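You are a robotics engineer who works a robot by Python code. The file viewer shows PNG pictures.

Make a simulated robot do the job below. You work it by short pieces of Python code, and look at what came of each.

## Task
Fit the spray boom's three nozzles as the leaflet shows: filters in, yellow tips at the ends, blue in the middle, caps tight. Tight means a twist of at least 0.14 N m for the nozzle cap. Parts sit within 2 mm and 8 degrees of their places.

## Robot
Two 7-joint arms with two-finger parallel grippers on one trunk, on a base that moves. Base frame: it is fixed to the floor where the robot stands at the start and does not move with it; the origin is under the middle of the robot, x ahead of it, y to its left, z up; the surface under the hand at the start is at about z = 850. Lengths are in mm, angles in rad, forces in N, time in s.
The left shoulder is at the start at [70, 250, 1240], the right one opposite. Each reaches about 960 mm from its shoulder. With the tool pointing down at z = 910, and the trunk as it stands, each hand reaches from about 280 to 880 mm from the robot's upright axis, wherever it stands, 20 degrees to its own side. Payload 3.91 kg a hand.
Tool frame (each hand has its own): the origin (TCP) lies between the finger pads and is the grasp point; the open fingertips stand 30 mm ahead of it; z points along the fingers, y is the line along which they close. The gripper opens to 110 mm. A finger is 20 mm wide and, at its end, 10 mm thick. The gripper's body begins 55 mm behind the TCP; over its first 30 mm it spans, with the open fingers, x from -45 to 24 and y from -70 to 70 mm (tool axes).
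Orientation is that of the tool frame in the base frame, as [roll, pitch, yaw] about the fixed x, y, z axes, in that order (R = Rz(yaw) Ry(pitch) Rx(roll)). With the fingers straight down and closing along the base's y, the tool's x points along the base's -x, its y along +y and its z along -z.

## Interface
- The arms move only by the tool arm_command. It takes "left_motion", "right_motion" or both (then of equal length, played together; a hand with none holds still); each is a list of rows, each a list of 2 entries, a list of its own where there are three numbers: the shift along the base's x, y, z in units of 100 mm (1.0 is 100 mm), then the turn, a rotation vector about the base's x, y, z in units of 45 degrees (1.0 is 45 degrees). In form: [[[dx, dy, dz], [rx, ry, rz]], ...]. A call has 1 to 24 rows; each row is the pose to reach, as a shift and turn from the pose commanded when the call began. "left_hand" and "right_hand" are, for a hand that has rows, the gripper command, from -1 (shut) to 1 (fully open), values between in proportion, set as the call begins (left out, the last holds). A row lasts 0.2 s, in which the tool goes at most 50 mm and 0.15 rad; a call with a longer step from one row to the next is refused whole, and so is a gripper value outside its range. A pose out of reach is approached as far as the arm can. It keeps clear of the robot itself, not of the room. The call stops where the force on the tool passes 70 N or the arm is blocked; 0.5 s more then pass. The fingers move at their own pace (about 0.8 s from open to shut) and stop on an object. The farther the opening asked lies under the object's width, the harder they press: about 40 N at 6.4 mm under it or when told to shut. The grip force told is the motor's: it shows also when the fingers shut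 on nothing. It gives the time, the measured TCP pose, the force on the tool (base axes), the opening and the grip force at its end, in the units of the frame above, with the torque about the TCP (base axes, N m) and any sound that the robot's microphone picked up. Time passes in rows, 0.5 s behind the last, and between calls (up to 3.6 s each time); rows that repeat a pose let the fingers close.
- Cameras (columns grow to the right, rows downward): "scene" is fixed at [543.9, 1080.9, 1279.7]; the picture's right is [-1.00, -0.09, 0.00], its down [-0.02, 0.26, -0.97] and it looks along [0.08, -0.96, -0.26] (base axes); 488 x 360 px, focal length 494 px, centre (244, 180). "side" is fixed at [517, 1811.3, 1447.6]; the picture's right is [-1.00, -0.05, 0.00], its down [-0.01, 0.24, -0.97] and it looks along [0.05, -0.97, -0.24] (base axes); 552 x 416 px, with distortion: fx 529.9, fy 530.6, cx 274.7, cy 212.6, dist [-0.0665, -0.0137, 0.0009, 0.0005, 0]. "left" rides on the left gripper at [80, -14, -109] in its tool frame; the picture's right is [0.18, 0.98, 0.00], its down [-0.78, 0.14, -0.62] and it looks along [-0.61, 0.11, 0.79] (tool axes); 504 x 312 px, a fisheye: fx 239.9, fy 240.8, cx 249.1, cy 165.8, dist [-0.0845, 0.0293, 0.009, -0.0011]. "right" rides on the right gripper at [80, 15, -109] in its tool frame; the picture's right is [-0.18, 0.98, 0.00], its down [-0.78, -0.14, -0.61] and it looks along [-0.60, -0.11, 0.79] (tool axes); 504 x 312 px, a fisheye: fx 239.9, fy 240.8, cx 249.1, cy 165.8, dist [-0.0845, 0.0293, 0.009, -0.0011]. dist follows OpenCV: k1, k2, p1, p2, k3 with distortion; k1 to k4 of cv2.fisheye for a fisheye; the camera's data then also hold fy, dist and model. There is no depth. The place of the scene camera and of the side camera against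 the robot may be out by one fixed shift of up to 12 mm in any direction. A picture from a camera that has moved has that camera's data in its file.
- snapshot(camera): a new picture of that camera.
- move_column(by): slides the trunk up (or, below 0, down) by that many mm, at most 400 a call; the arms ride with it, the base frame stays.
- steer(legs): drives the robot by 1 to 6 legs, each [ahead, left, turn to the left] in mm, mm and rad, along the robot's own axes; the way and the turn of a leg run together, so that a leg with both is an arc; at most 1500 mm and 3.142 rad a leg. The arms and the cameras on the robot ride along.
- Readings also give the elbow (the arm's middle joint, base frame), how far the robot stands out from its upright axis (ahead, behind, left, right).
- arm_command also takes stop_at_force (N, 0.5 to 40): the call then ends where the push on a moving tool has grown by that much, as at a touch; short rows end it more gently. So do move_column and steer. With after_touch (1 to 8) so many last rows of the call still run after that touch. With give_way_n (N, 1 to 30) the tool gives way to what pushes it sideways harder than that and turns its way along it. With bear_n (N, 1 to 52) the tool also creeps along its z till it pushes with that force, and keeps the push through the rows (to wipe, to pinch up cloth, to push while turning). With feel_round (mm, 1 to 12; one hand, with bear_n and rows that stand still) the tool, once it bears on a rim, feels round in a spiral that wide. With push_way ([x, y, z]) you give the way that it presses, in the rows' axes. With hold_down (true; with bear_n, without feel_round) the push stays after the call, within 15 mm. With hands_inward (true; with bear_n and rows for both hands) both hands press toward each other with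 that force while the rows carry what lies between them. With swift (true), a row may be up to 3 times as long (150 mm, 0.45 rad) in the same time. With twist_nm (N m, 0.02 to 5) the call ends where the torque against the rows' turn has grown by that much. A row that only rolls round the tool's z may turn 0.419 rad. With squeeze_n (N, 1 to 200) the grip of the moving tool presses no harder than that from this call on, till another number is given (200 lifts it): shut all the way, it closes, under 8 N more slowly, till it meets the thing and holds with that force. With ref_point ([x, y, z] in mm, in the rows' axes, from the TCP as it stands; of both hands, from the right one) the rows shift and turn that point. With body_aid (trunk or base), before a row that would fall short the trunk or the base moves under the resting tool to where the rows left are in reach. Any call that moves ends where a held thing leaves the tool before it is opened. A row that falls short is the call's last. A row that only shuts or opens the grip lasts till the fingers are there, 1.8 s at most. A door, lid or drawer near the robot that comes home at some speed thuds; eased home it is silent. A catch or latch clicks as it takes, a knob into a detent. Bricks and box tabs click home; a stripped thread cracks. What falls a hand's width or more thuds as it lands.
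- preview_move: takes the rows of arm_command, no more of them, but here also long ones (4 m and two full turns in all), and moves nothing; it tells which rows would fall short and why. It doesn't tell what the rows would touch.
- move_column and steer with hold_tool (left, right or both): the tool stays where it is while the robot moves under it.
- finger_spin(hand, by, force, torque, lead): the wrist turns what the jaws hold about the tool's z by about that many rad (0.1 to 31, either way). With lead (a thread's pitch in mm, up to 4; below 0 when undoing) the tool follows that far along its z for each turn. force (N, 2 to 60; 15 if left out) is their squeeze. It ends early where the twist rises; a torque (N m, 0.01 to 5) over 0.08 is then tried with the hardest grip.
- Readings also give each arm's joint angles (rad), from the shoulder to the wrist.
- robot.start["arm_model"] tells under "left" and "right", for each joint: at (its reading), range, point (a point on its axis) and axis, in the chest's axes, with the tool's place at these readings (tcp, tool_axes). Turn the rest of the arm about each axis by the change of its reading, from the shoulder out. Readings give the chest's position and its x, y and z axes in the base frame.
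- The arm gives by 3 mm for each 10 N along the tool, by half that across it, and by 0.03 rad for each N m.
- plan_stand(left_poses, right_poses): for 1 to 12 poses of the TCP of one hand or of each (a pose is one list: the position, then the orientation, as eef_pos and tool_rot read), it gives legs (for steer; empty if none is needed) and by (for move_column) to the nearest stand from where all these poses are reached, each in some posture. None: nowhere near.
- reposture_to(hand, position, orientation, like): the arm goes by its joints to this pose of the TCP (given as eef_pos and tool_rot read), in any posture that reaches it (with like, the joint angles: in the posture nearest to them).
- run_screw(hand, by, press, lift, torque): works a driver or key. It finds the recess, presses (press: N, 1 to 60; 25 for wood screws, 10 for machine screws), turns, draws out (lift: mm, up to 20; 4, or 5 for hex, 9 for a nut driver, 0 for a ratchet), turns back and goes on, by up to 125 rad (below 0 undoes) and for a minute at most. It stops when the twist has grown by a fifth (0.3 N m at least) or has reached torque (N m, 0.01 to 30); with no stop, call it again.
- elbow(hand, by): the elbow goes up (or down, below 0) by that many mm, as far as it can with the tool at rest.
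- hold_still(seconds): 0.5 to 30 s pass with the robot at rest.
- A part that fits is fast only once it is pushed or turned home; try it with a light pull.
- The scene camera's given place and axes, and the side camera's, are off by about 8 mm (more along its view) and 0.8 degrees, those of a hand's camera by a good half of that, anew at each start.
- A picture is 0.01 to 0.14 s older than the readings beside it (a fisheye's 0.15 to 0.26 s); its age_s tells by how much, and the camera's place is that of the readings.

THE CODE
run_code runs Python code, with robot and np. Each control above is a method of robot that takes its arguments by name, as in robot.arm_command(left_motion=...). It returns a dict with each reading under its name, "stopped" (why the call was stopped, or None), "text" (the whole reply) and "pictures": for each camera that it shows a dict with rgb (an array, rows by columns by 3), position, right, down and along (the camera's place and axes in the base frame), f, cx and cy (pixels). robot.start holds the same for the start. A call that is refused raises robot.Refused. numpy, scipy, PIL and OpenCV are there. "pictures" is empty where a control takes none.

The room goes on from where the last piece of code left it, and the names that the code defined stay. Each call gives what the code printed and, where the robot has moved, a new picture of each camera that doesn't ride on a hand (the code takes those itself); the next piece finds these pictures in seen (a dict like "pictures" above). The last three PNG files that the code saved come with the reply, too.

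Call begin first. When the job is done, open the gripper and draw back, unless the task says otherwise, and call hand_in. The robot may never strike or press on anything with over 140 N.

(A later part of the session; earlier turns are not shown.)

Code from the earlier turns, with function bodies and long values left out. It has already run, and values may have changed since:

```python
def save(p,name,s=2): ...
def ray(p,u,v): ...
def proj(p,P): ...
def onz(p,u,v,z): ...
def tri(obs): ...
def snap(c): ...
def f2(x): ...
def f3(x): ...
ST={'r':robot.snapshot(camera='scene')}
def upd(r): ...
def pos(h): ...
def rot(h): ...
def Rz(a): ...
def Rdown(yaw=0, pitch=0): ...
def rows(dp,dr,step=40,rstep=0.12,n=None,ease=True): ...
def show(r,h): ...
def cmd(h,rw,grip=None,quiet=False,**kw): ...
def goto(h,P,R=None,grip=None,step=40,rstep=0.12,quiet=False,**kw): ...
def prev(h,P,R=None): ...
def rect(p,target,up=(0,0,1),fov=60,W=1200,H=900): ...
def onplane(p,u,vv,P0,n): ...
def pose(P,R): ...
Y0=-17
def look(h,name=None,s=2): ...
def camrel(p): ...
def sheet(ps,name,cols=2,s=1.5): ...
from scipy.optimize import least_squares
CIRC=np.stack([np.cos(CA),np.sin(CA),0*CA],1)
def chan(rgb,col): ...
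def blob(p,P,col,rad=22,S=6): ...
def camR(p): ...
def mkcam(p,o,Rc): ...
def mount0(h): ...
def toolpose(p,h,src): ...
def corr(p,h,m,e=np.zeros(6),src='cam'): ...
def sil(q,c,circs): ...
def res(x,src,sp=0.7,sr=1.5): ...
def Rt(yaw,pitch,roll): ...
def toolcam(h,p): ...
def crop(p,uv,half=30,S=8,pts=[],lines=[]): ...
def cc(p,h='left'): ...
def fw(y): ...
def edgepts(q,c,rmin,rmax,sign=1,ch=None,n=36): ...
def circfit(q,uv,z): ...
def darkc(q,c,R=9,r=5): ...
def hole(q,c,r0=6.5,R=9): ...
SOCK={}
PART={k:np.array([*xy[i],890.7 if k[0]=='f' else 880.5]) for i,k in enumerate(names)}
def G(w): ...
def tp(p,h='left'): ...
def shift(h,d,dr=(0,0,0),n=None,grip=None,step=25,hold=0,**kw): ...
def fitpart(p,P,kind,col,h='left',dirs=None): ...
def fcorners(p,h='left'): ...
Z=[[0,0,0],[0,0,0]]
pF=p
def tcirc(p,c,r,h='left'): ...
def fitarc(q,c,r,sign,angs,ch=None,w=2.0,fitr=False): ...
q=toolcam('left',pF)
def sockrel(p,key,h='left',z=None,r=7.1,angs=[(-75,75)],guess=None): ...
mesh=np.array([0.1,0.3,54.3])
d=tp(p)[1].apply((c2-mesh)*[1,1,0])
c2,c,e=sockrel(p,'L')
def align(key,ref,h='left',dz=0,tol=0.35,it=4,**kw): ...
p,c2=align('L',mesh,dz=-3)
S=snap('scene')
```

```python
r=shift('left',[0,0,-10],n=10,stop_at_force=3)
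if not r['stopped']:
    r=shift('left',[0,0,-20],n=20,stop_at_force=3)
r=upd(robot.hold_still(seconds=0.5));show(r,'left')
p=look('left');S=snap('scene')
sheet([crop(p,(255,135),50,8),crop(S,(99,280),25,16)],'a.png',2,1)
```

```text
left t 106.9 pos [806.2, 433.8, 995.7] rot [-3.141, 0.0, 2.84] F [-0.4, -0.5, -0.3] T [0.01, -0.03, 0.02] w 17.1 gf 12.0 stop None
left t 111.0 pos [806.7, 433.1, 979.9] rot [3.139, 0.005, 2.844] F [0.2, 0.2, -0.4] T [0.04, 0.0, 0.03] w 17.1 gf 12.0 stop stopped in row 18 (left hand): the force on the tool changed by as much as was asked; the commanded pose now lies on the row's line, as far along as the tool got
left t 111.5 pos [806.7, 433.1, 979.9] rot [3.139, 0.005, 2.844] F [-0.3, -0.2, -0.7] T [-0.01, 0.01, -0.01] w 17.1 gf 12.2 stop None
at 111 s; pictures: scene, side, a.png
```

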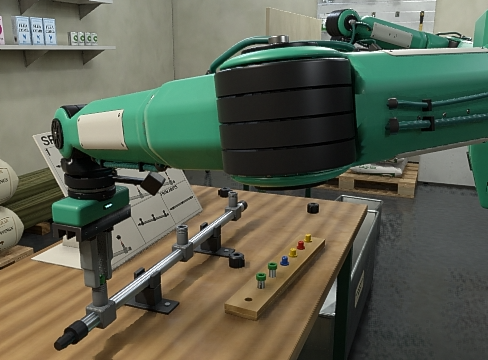

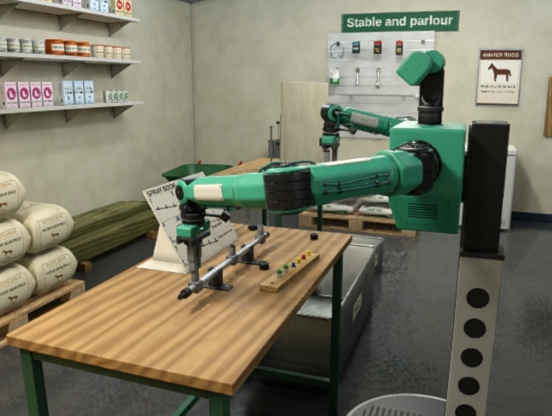

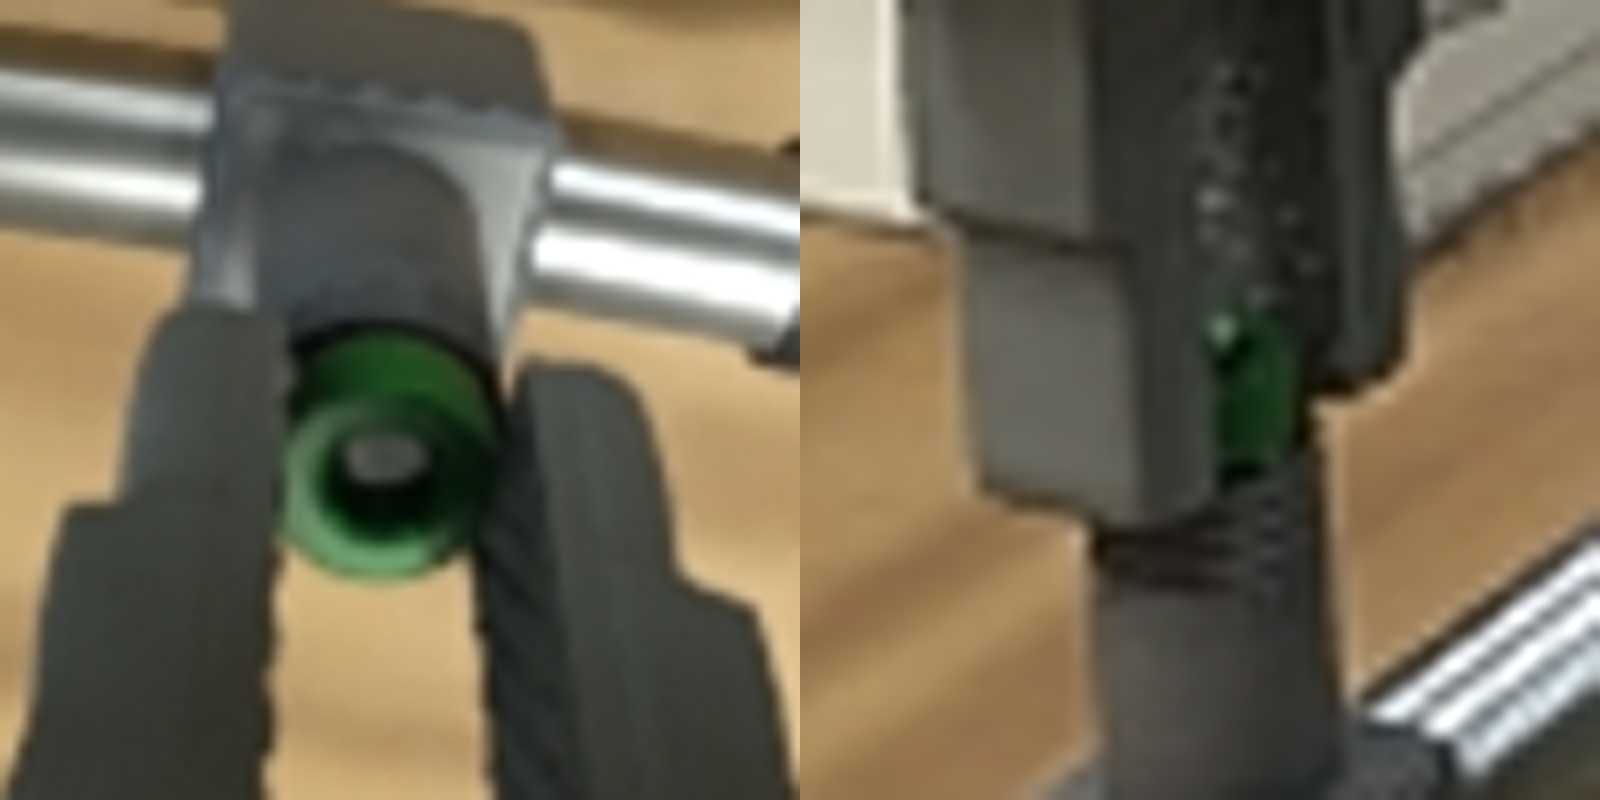

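```python
r=shift('left',[0,0,-3],n=6,stop_at_force=6)
r=cmd('left',[Z]*3,grip=G(32))
shift('left',[0,0,25],n=3,hold=2)
p=look('left');S=snap('scene')
c,e,ls=fitpart(p,SOCK['L']+[0,0,8.4],'f','g');print(c,e)
sheet([crop(p,(255,135),50,8,[],ls),crop(S,(99,280),25,16)],'a.png',2,1)
```

```text
left t 113.4 pos [806.6, 433.2, 980.0] rot [3.139, 0.005, 2.844] F [0.3, -0.4, 0.4] T [-0.02, -0.01, -0.01] w 17.1 gf 12.0 stop stopped in row 6 (left hand): the force on the tool changed by as much as was asked; the commanded pose now lies on the row's line, as far along as the tool got
left t 114.8 pos [804.9, 433.4, 978.6] rot [3.139, 0.005, 2.844] F [-0.5, -0.2, -0.1] T [-0.01, 0.04, 0.01] w 32.0 gf 0.1 stop None
left t 115.9 pos [802.9, 433.0, 1005.9] rot [3.139, 0.005, 2.844] F [1.1, -0.1, -0.3] T [0.01, 0.02, 0.01] w 32.0 gf 0.1 stop None
[804.77 434.34 956.4 ] 0.8146455163341542
at 116 s; pictures: scene, side, a.png
```

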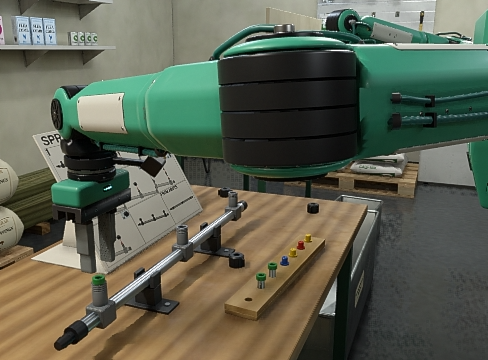

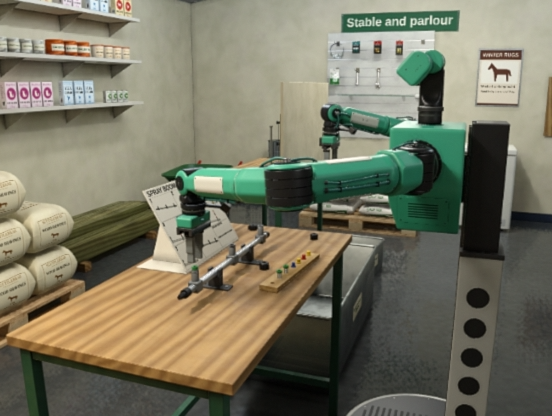

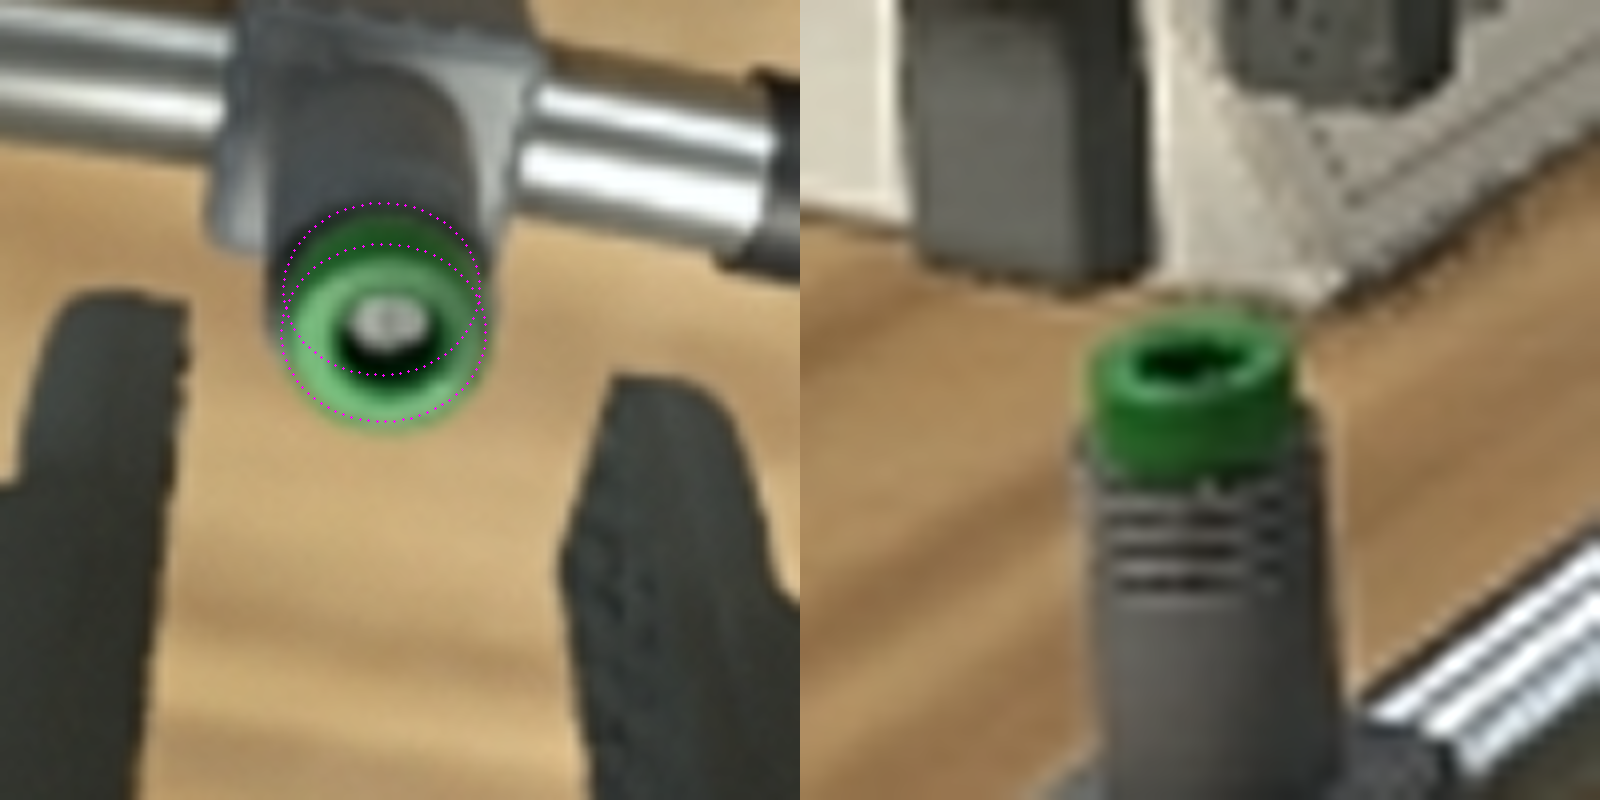

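```python
def travel(h,P,R,zsafe=1040,grip=None,step=40):
    P=np.asarray(P,float);c=pos(h)
    if c[2]<zsafe-5: goto(h,[c[0],c[1],zsafe],None,quiet=True)
    r=goto(h,[P[0],P[1],max(zsafe,P[2])],R,grip=grip,quiet=True)
    assert not r['stopped'],r['stopped']
    r=goto(h,P,R,step=25,quiet=True)
    assert not r['stopped'],r['stopped']
    return upd(robot.hold_still(seconds=0.5))
def approach(k,kind,col,zt,w,ref=(0,0.35)):
    travel('left',PART[k]+[0,0,42],Rdown(Y0),grip=G(w))
    ims=[]
    for i in range(3):
        p=look('left');c,e,ls=fitpart(p,PART[k],kind,col);P,Rr=tp(p);t=Rr.inv().apply(c-P)
        d=Rr.apply([t[0]-ref[0],t[1]-ref[1],0]);print('part',c,round(e,2),'tool',t)
        ims.append(crop(p,(255,140),45,6,fcorners(p),ls))
        if i==0: shift('left',[d[0],d[1],-(t[2]-34)*-1*-1],n=1,hold=3,quiet=True)
        elif i==1: r=shift('left',[d[0],d[1],-(t[2]-zt)],n=4,hold=2,stop_at_force=5)
    sheet(ims,'a.png',3,1)
    return p,t
p,t=approach('y1','t','y',20.7,26)
S=snap('scene');sheet([crop(S,(290,245),30,12)],'b.png',1,1)
```

```text
part [520.7 123.9 880.5] 0.7 tool [-1.19 -0.21 42.6 ]
part [519.08 125.02 880.5 ] 0.6 tool [ 1.7   0.76 32.99]
left t 124.2 pos [520.8, 126.8, 902.2] rot [-3.139, -0.007, 2.843] F [0.8, -0.4, 0.2] T [-0.01, -0.01, 0.01] w 25.6 gf 0.0 stop None
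part [520.1  125.22 880.5 ] 0.78 tool [-0.86 -1.92 21.39]
at 124 s; pictures: scene, side, a.png, b.png
```

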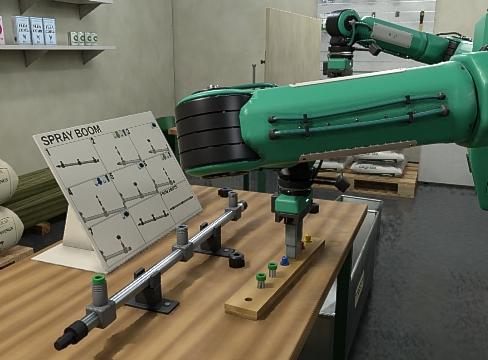

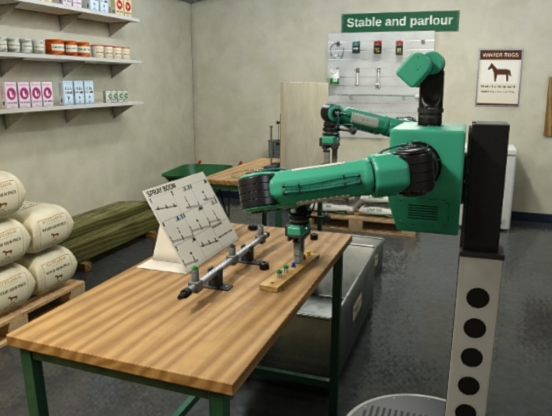

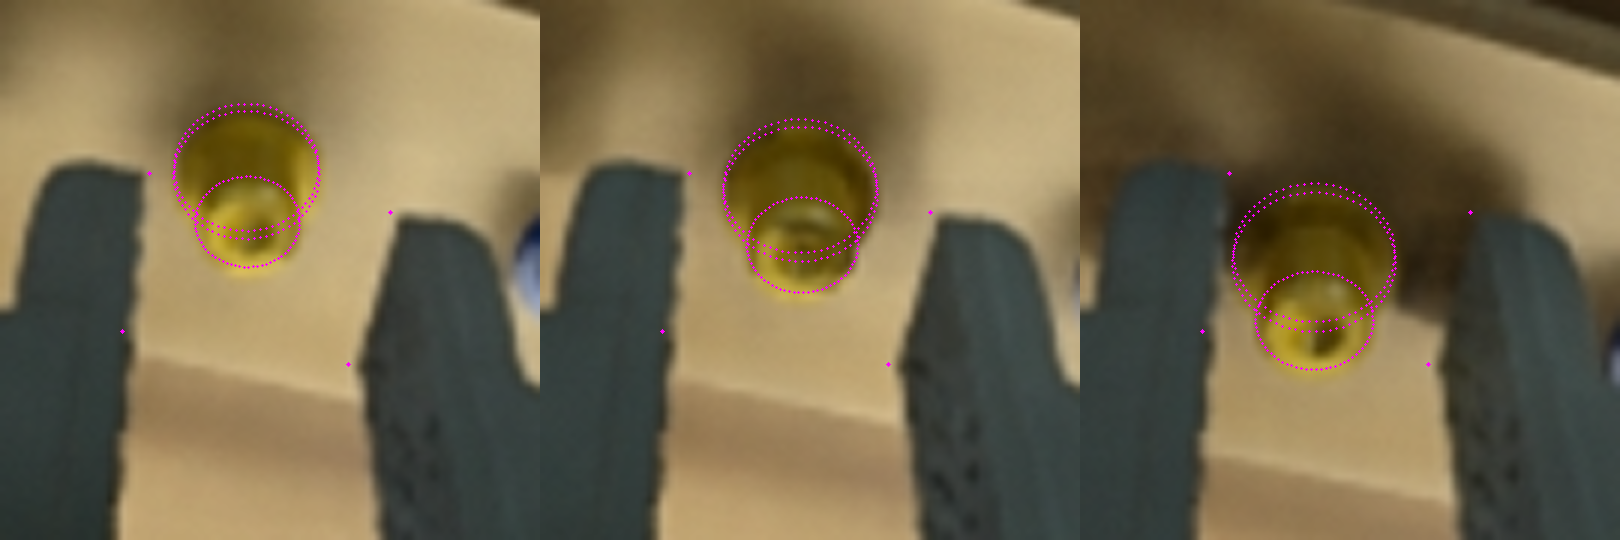

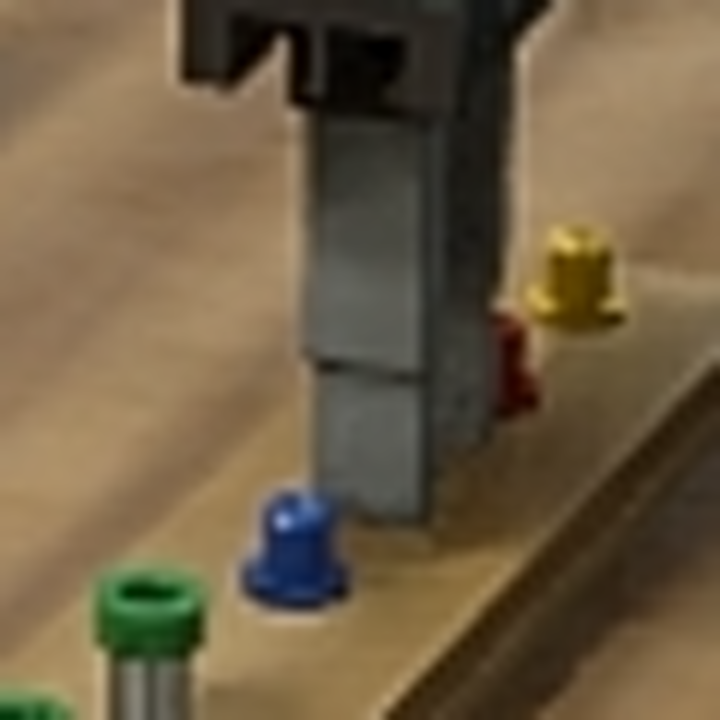

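```python
def centre(k,kind,col,zt,ref=(0,0.35),it=4):
    for i in range(it):
        p=look('left');c,e,ls=fitpart(p,PART[k],kind,col);P,Rr=tp(p);t=Rr.inv().apply(c-P)
        print('part',c,round(e,2),'tool',t)
        dx=t[0]-ref[0];dy=t[1]-ref[1]
        if abs(dx)<1.0 and abs(dy)<0.5: return p,t,ls
        d=Rr.apply([dx*0.8,dy*0.8,0]);shift('left',[d[0],d[1],0],n=1,hold=3,quiet=True)
    return p,None,ls
def griplift(sq=15):
    r=cmd('left',[Z]*7,grip=-1,squeeze_n=sq)
    p=look('left');im1=crop(p,(255,150),45,6,fcorners(p))
    r=shift('left',[0,0,16],n=6,stop_at_force=8)
    if not r['stopped']: r=shift('left',[0,0,40],n=3,hold=2)
    p=look('left');return p,[im1,crop(p,(255,150),45,6,fcorners(p))]
p,t,ls=centre('y1','t','y',20.7)
im0=crop(p,(255,150),45,6,fcorners(p),ls)
if t is not None:
    pT,ims=griplift();sheet([im0]+ims,'a.png',3,1)
    S=snap('scene');sheet([crop(S,(293,225),30,12)],'b.png',1,1)
```

```text
part [520.1  125.28 880.5 ] 0.71 tool [-0.85 -1.86 21.39]
part [520.5  124.27 880.5 ] 0.75 tool [-0.28  0.37 21.94]
left t 127.7 pos [520.4, 123.9, 902.2] rot [-3.14, -0.001, 2.843] F [0.1, -0.4, 1.5] T [-0.02, -0.05, 0.01] w 10.9 gf 14.2 stop None
left t 129.3 pos [520.0, 124.4, 918.9] rot [-3.14, -0.001, 2.843] F [-0.6, -0.7, 0.2] T [0.0, 0.05, -0.01] w 10.9 gf 14.4 stop None
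left t 130.4 pos [518.6, 126.6, 958.5] rot [-3.14, -0.001, 2.843] F [-0.4, 0.0, -0.2] T [-0.01, 0.01, 0.01] w 10.9 gf 14.4 stop None
at 130 s; pictures: scene, side, a.png, b.png
```

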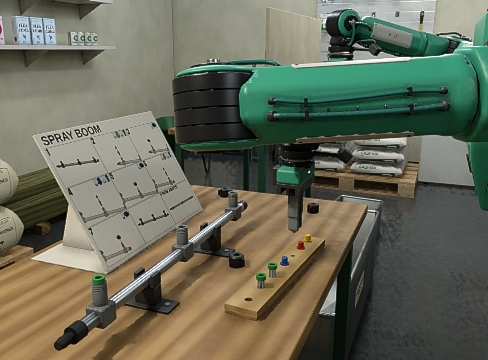

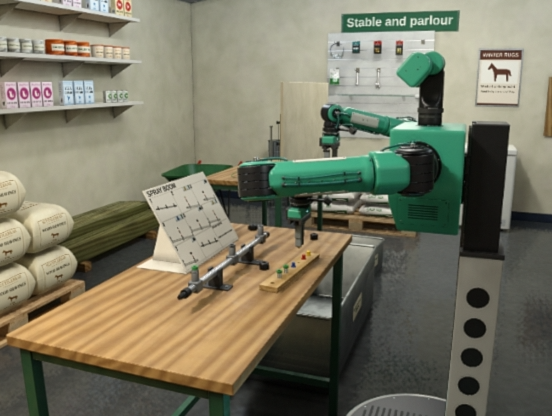

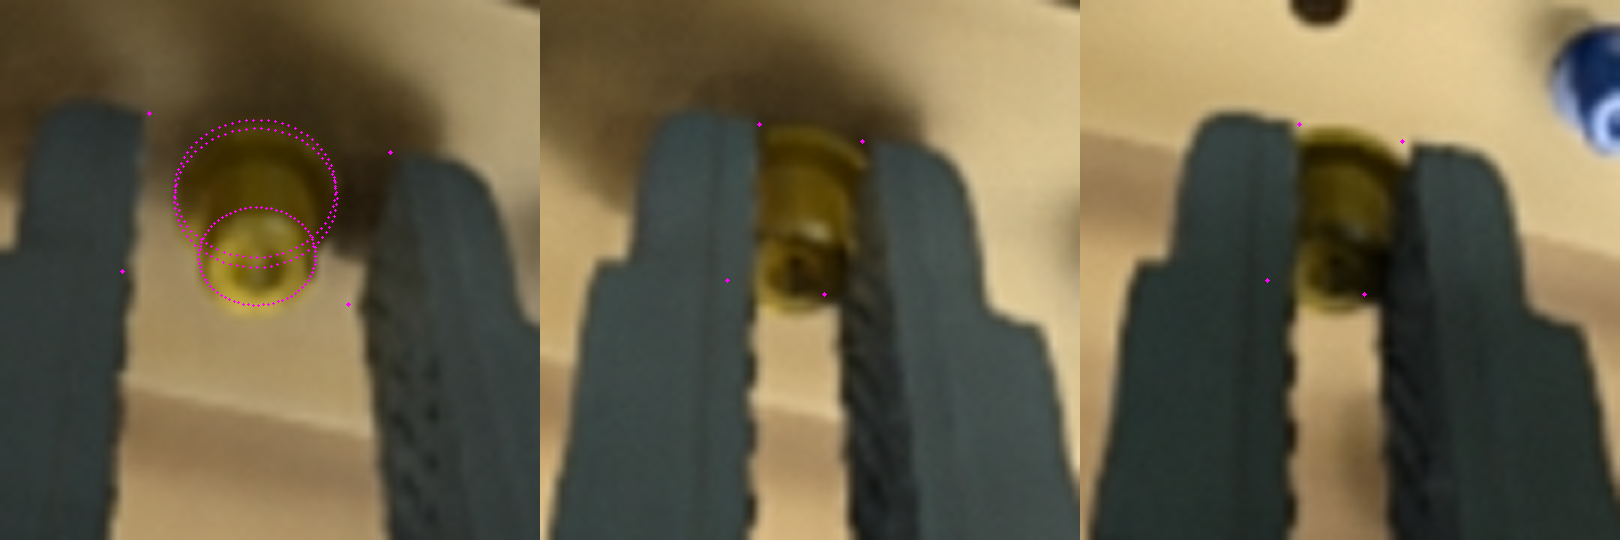

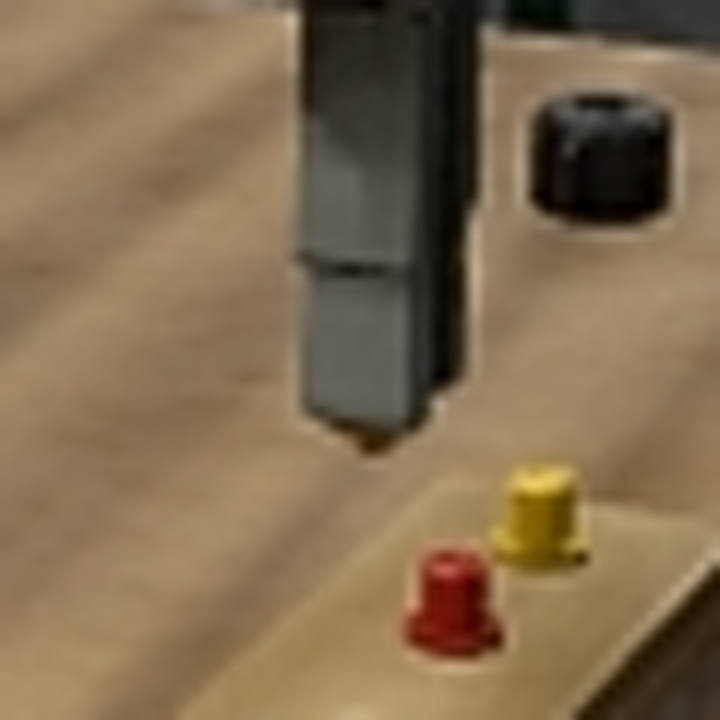

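```python
def heldtip(p,z0=21.5):
    q=toolcam('left',p);g=p['rgb'].astype(float).mean(2)
    a=fitarc(q,[-0.5,0.35,z0+13.3],8.9,1,[(-30,30)],ch=g,w=2)
    return a
print(heldtip(pT))
travel('left',SOCK['L']+[0,0,8.4+58],Rdown(Y0))
p=look('left');S=snap('scene')
def colrel(p,key,h='left',r=9.0,angs=[(-70,70)],zoff=8.4):
    P,Rr=tp(p,h);c=Rr.inv().apply(SOCK[key]+[0,0,zoff]-P)
    return c
c=colrel(p,'L');print(c)
sheet([crop(p,(255,135),50,8,[],[tcirc(p,c,9),tcirc(p,c,5),tcirc(p,[-0.6,0.35,34.8],8.9),tcirc(p,[-0.6,0.35,21.5],6)]),crop(S,(99,268),25,16)],'a.png',2,1)
```

```text
(array([-1.11, -0.14, 34.8 ]), np.float64(8.899976590777653), np.float64(0.20562723335008265))
[-0.16  2.16 55.96]
at 136 s; pictures: scene, side, a.png
```

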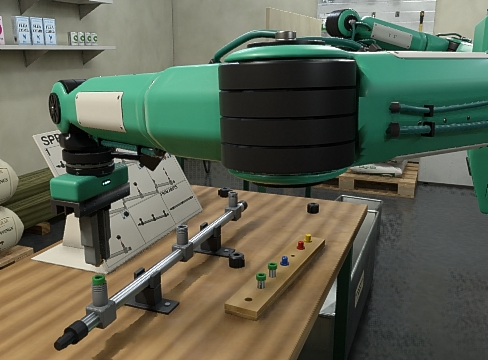

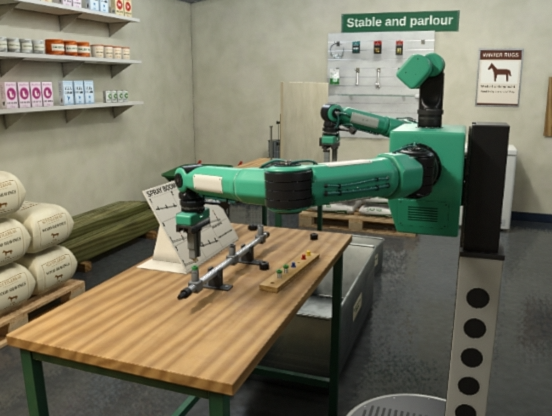

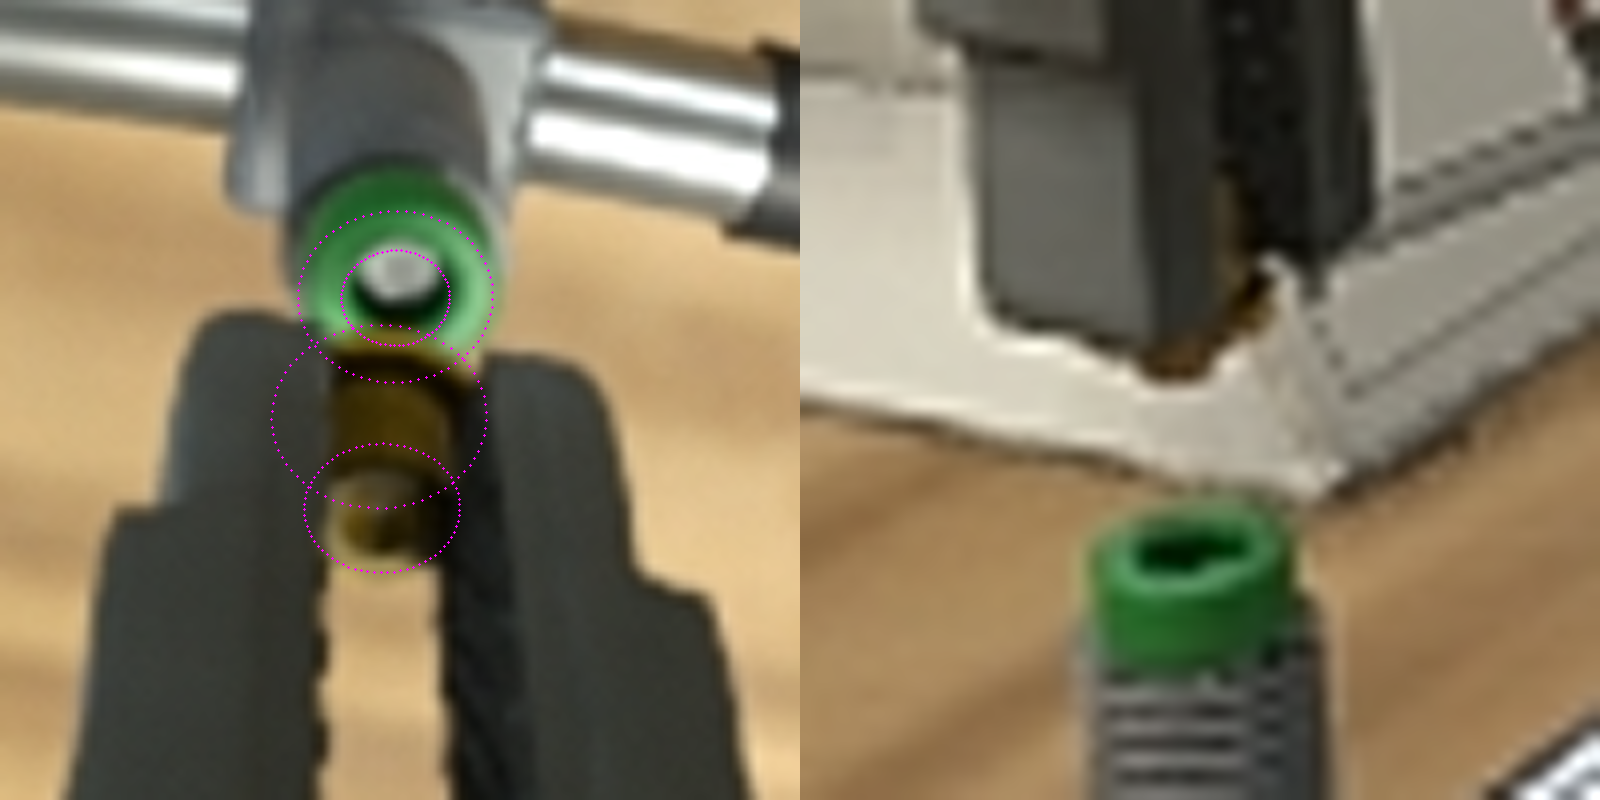

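```python
def colfit(p,key,h='left'):
    P,Rr=tp(p,h);c=Rr.inv().apply(SOCK[key]+[0,0,0.3]-P)
    a=p['rgb'].astype(float);ch=(a[...,1]-(a[...,0]+a[...,2])/2)/(a.sum(2)+40)
    c2,rr,e=fitarc(toolcam(h,p),c,9.0,-1,[(-70,70)],ch=ch,w=3)
    return c2,c,e
def align2(fn,key,ref,h='left',zt=None,tol=0.35,it=5,gain=0.85):
    for i in range(it):
        p=look(h);c2,c,e=fn(p,key,h)
        d=tp(p,h)[1].apply((c2-ref)*[1,1,0]);print('off',c2,'pred',c,round(e,2),'d',d[:2])
        dz=0 if zt is None or i>0 else -(c2[2]-zt)
        if (np.hypot(*d[:2])<tol and dz==0) or i==it-1: break
        shift(h,[d[0]*gain,d[1]*gain,dz],n=max(1,int(abs(dz)/3)),hold=3,quiet=True)
    return p,c2
tipref=np.array([-0.9,0.35,0])
p,c2=align2(colfit,'L',tipref,zt=53)
S=snap('scene');show(ST['r'],'left')
sheet([crop(p,(255,135),50,8,[],[tcirc(p,c2,9),tcirc(p,[-0.9,0.35,34.8],8.9)]),crop(S,(99,272),25,16)],'a.png',2,1)
```

```text
off [-0.5   2.6  64.06] pred [-0.15  2.19 64.06] 0.33 d [0.28 2.26]
off [ 0.8  -1.82 55.27] pred [ 1.31 -0.29 55.27] 0.25 d [-2.27 -1.57]
off [-0.54 -0.49 54.4 ] pred [-1.03  0.41 54.4 ] 0.27 d [-0.59 -0.69]
off [-2.15 -0.34 55.46] pred [-2.05  0.4  55.46] 0.21 d [ 0.99 -1.03]
off [-0.26  0.57 55.16] pred [-0.49  1.91 55.16] 0.21 d [-0.55  0.4 ]
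left t 140.2 pos [805.6, 432.8, 1003.8] rot [-3.14, 0.001, 2.842] F [-0.3, 0.9, 0.7] T [0.01, 0.0, -0.02] w 10.9 gf 14.0 stop None
at 140 s; pictures: scene, side, a.png
```

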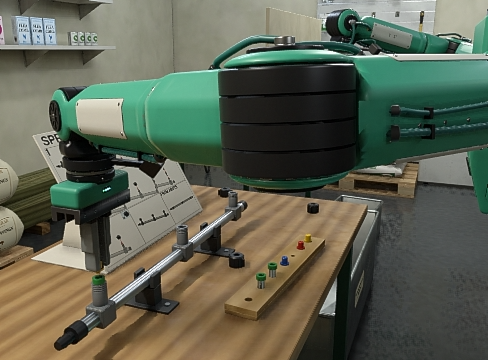

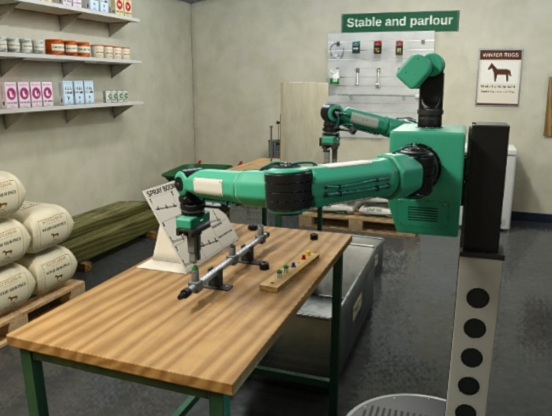

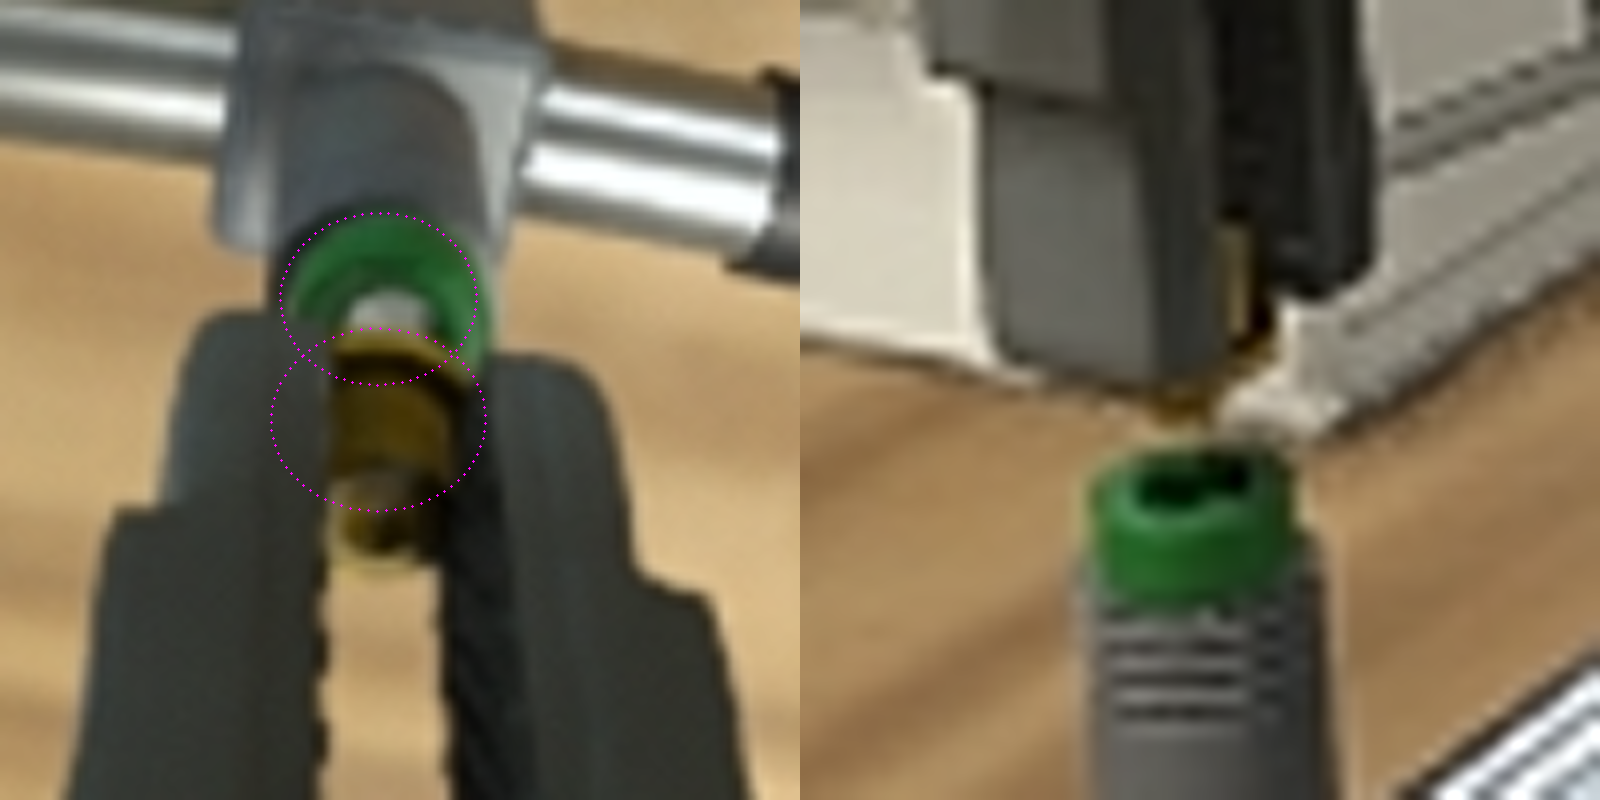

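```python
r=shift('left',[-0.2,0.2,-4],n=5,stop_at_force=3)
p=look('left');c2,c,e=colfit(p,'L');print(c2,c,e);S=snap('scene')
ims=[crop(p,(255,135),35,8,[],[tcirc(p,c2,9)]),crop(S,(99,272),20,14)]
d=tp(p)[1].apply((c2-tipref)*[1,1,0]);print(d)
if not r['stopped'] and np.hypot(*d[:2])<1.2:
    r=shift('left',[d[0]*0.5,d[1]*0.5,-12],n=14,stop_at_force=4)
    p=look('left');c2,c,e=colfit(p,'L');print(c2,c,e);S=snap('scene')
    ims+=[crop(p,(255,135),35,8,[],[tcirc(p,c2,9)]),crop(S,(99,272),20,14)]
sheet(ims,'a.png',2,1)
```

```text
left t 141.4 pos [805.2, 433.1, 999.9] rot [-3.14, 0.001, 2.842] F [-0.3, -0.7, -1.1] T [0.01, -0.02, 0.0] w 10.9 gf 14.3 stop None
[ 0.42  0.66 51.43] [-0.91  1.09 51.43] 0.2961601041152787
[-1.17  0.69 -0.  ]
at 141 s; pictures: scene, side, a.png
```

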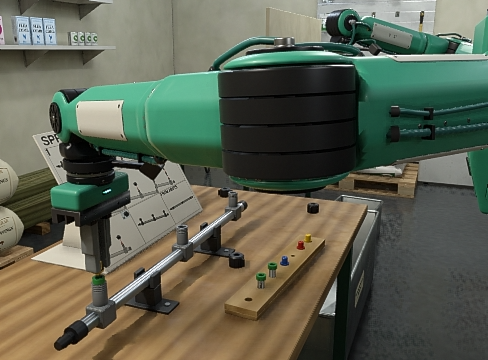

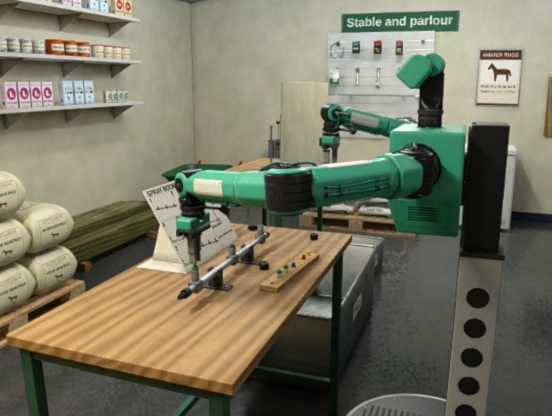

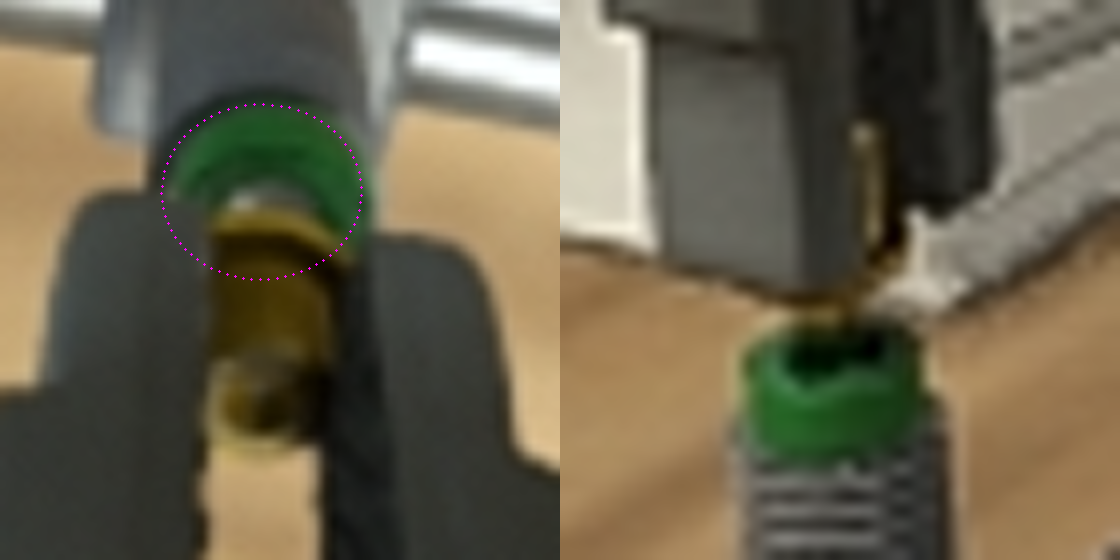

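```python
r=shift('left',[-1.0,0.4,-1],n=4,stop_at_force=3)
p=look('left');c2,c,e=colfit(p,'L');print(c2,c,e);S=snap('scene')
ims=[crop(p,(255,135),35,8,[],[tcirc(p,c2,9)]),crop(S,(99,272),20,14)]
d=tp(p)[1].apply((c2-tipref)*[1,1,0]);print(d)
if not r['stopped'] and np.hypot(*d[:2])<1.0:
    r=shift('left',[d[0]*0.3,d[1]*0.3,-12],n=14,stop_at_force=4)
    p=look('left');c2,c,e=colfit(p,'L');print(c2,c,e);S=snap('scene')
    ims+=[crop(p,(255,135),35,8,[],[tcirc(p,c2,9)]),crop(S,(99,272),20,14)]
sheet(ims,'a.png',2,1)
```

```text
left t 142.6 pos [804.4, 433.6, 998.5] rot [-3.14, 0.001, 2.842] F [-0.6, -0.1, -0.8] T [-0.01, 0.01, 0.01] w 10.9 gf 14.2 stop None
[-1.77  0.48 50.56] [-2.68  1.15 50.56] 0.29289676718324353
[ 0.87 -0.14  0.  ]
left t 145.3 pos [804.1, 433.7, 992.8] rot [-3.14, 0.001, 2.842] F [-0.6, -0.3, -0.5] T [0.02, 0.03, 0.0] w 10.9 gf 14.5 stop stopped in row 11 (left hand): the force on the tool changed by as much as was asked; the commanded pose now lies on the row's line, as far along as the tool got
[-1.01 -0.07 43.45] [-1.45  1.63 43.45] 0.3966138889524858
at 145 s; pictures: scene, side, a.png
```

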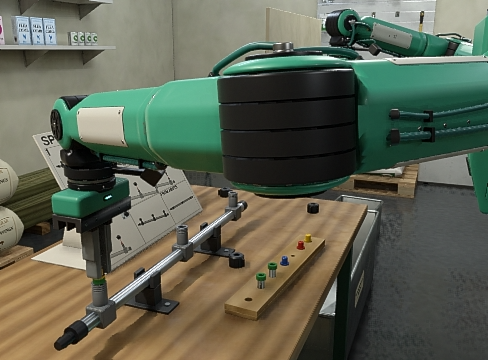

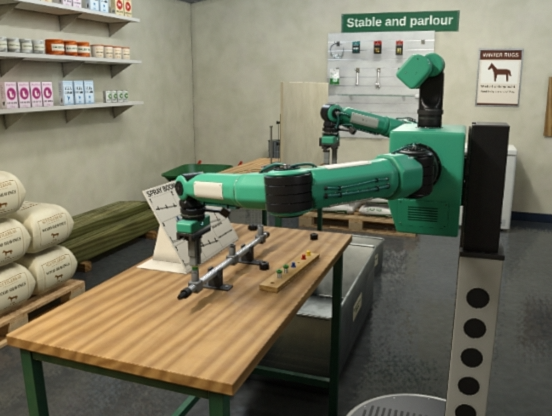

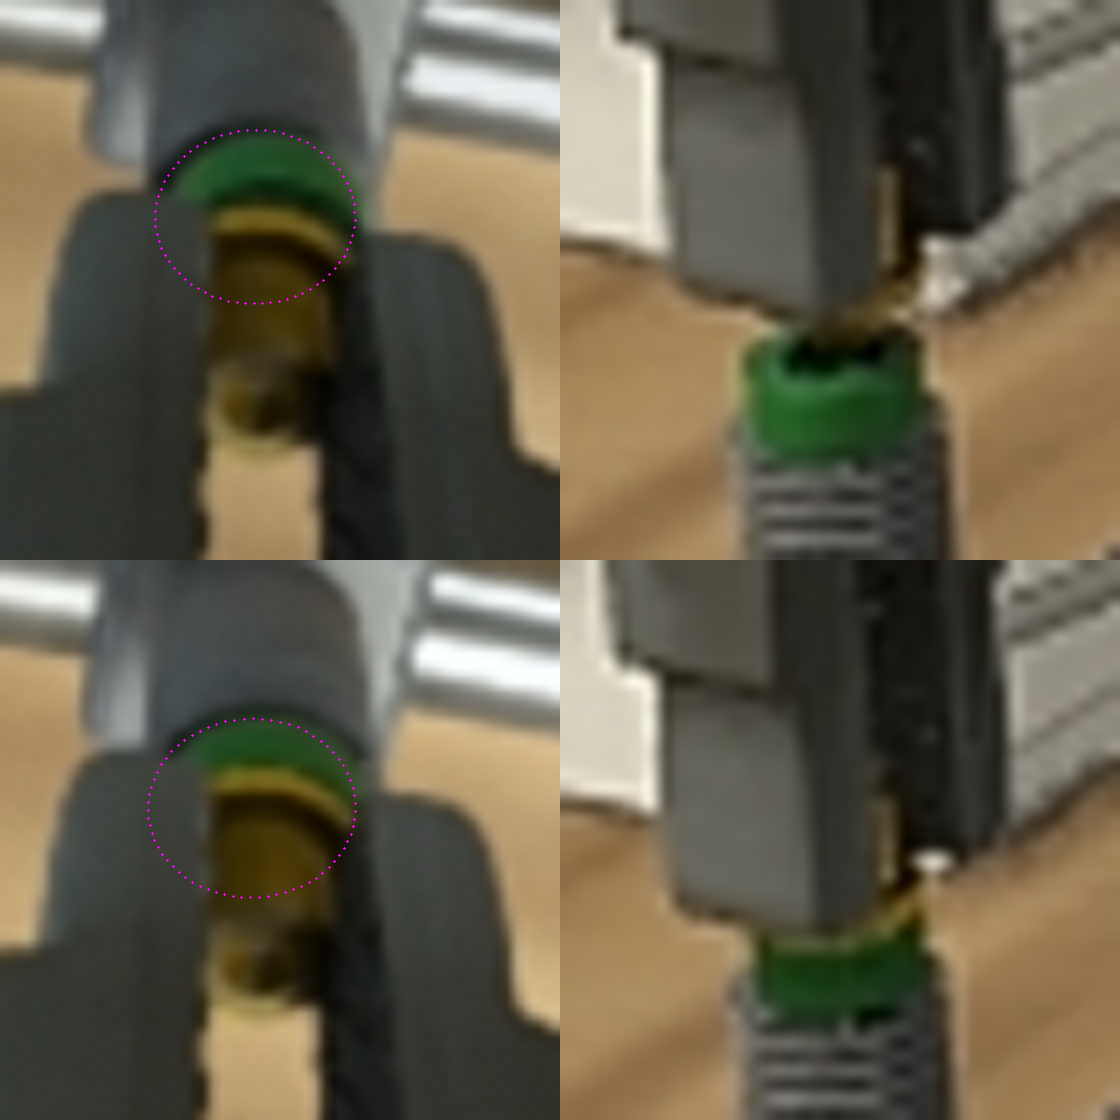

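```python
r=cmd('left',[Z]*3,grip=G(28))
shift('left',[0,0,25],n=4,hold=2)
p=look('left');S=snap('scene')
sheet([crop(p,(255,135),50,8),crop(S,(99,276),25,16)],'a.png',2,1)
capA=np.array([634,141,870.])
CV=[]
for (y,ah,dz) in [(-17,0,110),(-17,25,120),(-70,30,110)]:
    travel('left',capA+fw(y)*ah+[0,0,dz],Rdown(y),zsafe=1030 if not CV else 0,grip=G(50))
    CV.append(look('left'))
sheet([crop(p,proj(cc(p),capA),32,8,[proj(cc(p),capA)]) for p in CV],'b.png',3,1)
```

```text
left t 146.3 pos [805.5, 433.9, 991.2] rot [-3.14, 0.001, 2.842] F [-0.3, 0.2, -0.3] T [0.04, 0.03, -0.03] w 28.0 gf 0.1 stop None
left t 147.6 pos [806.5, 432.7, 1016.8] rot [-3.14, 0.001, 2.842] F [-0.4, 0.4, 0.4] T [0.0, 0.01, 0.03] w 28.0 gf 0.2 stop None
at 158 s; pictures: scene, side, a.png, b.png
```

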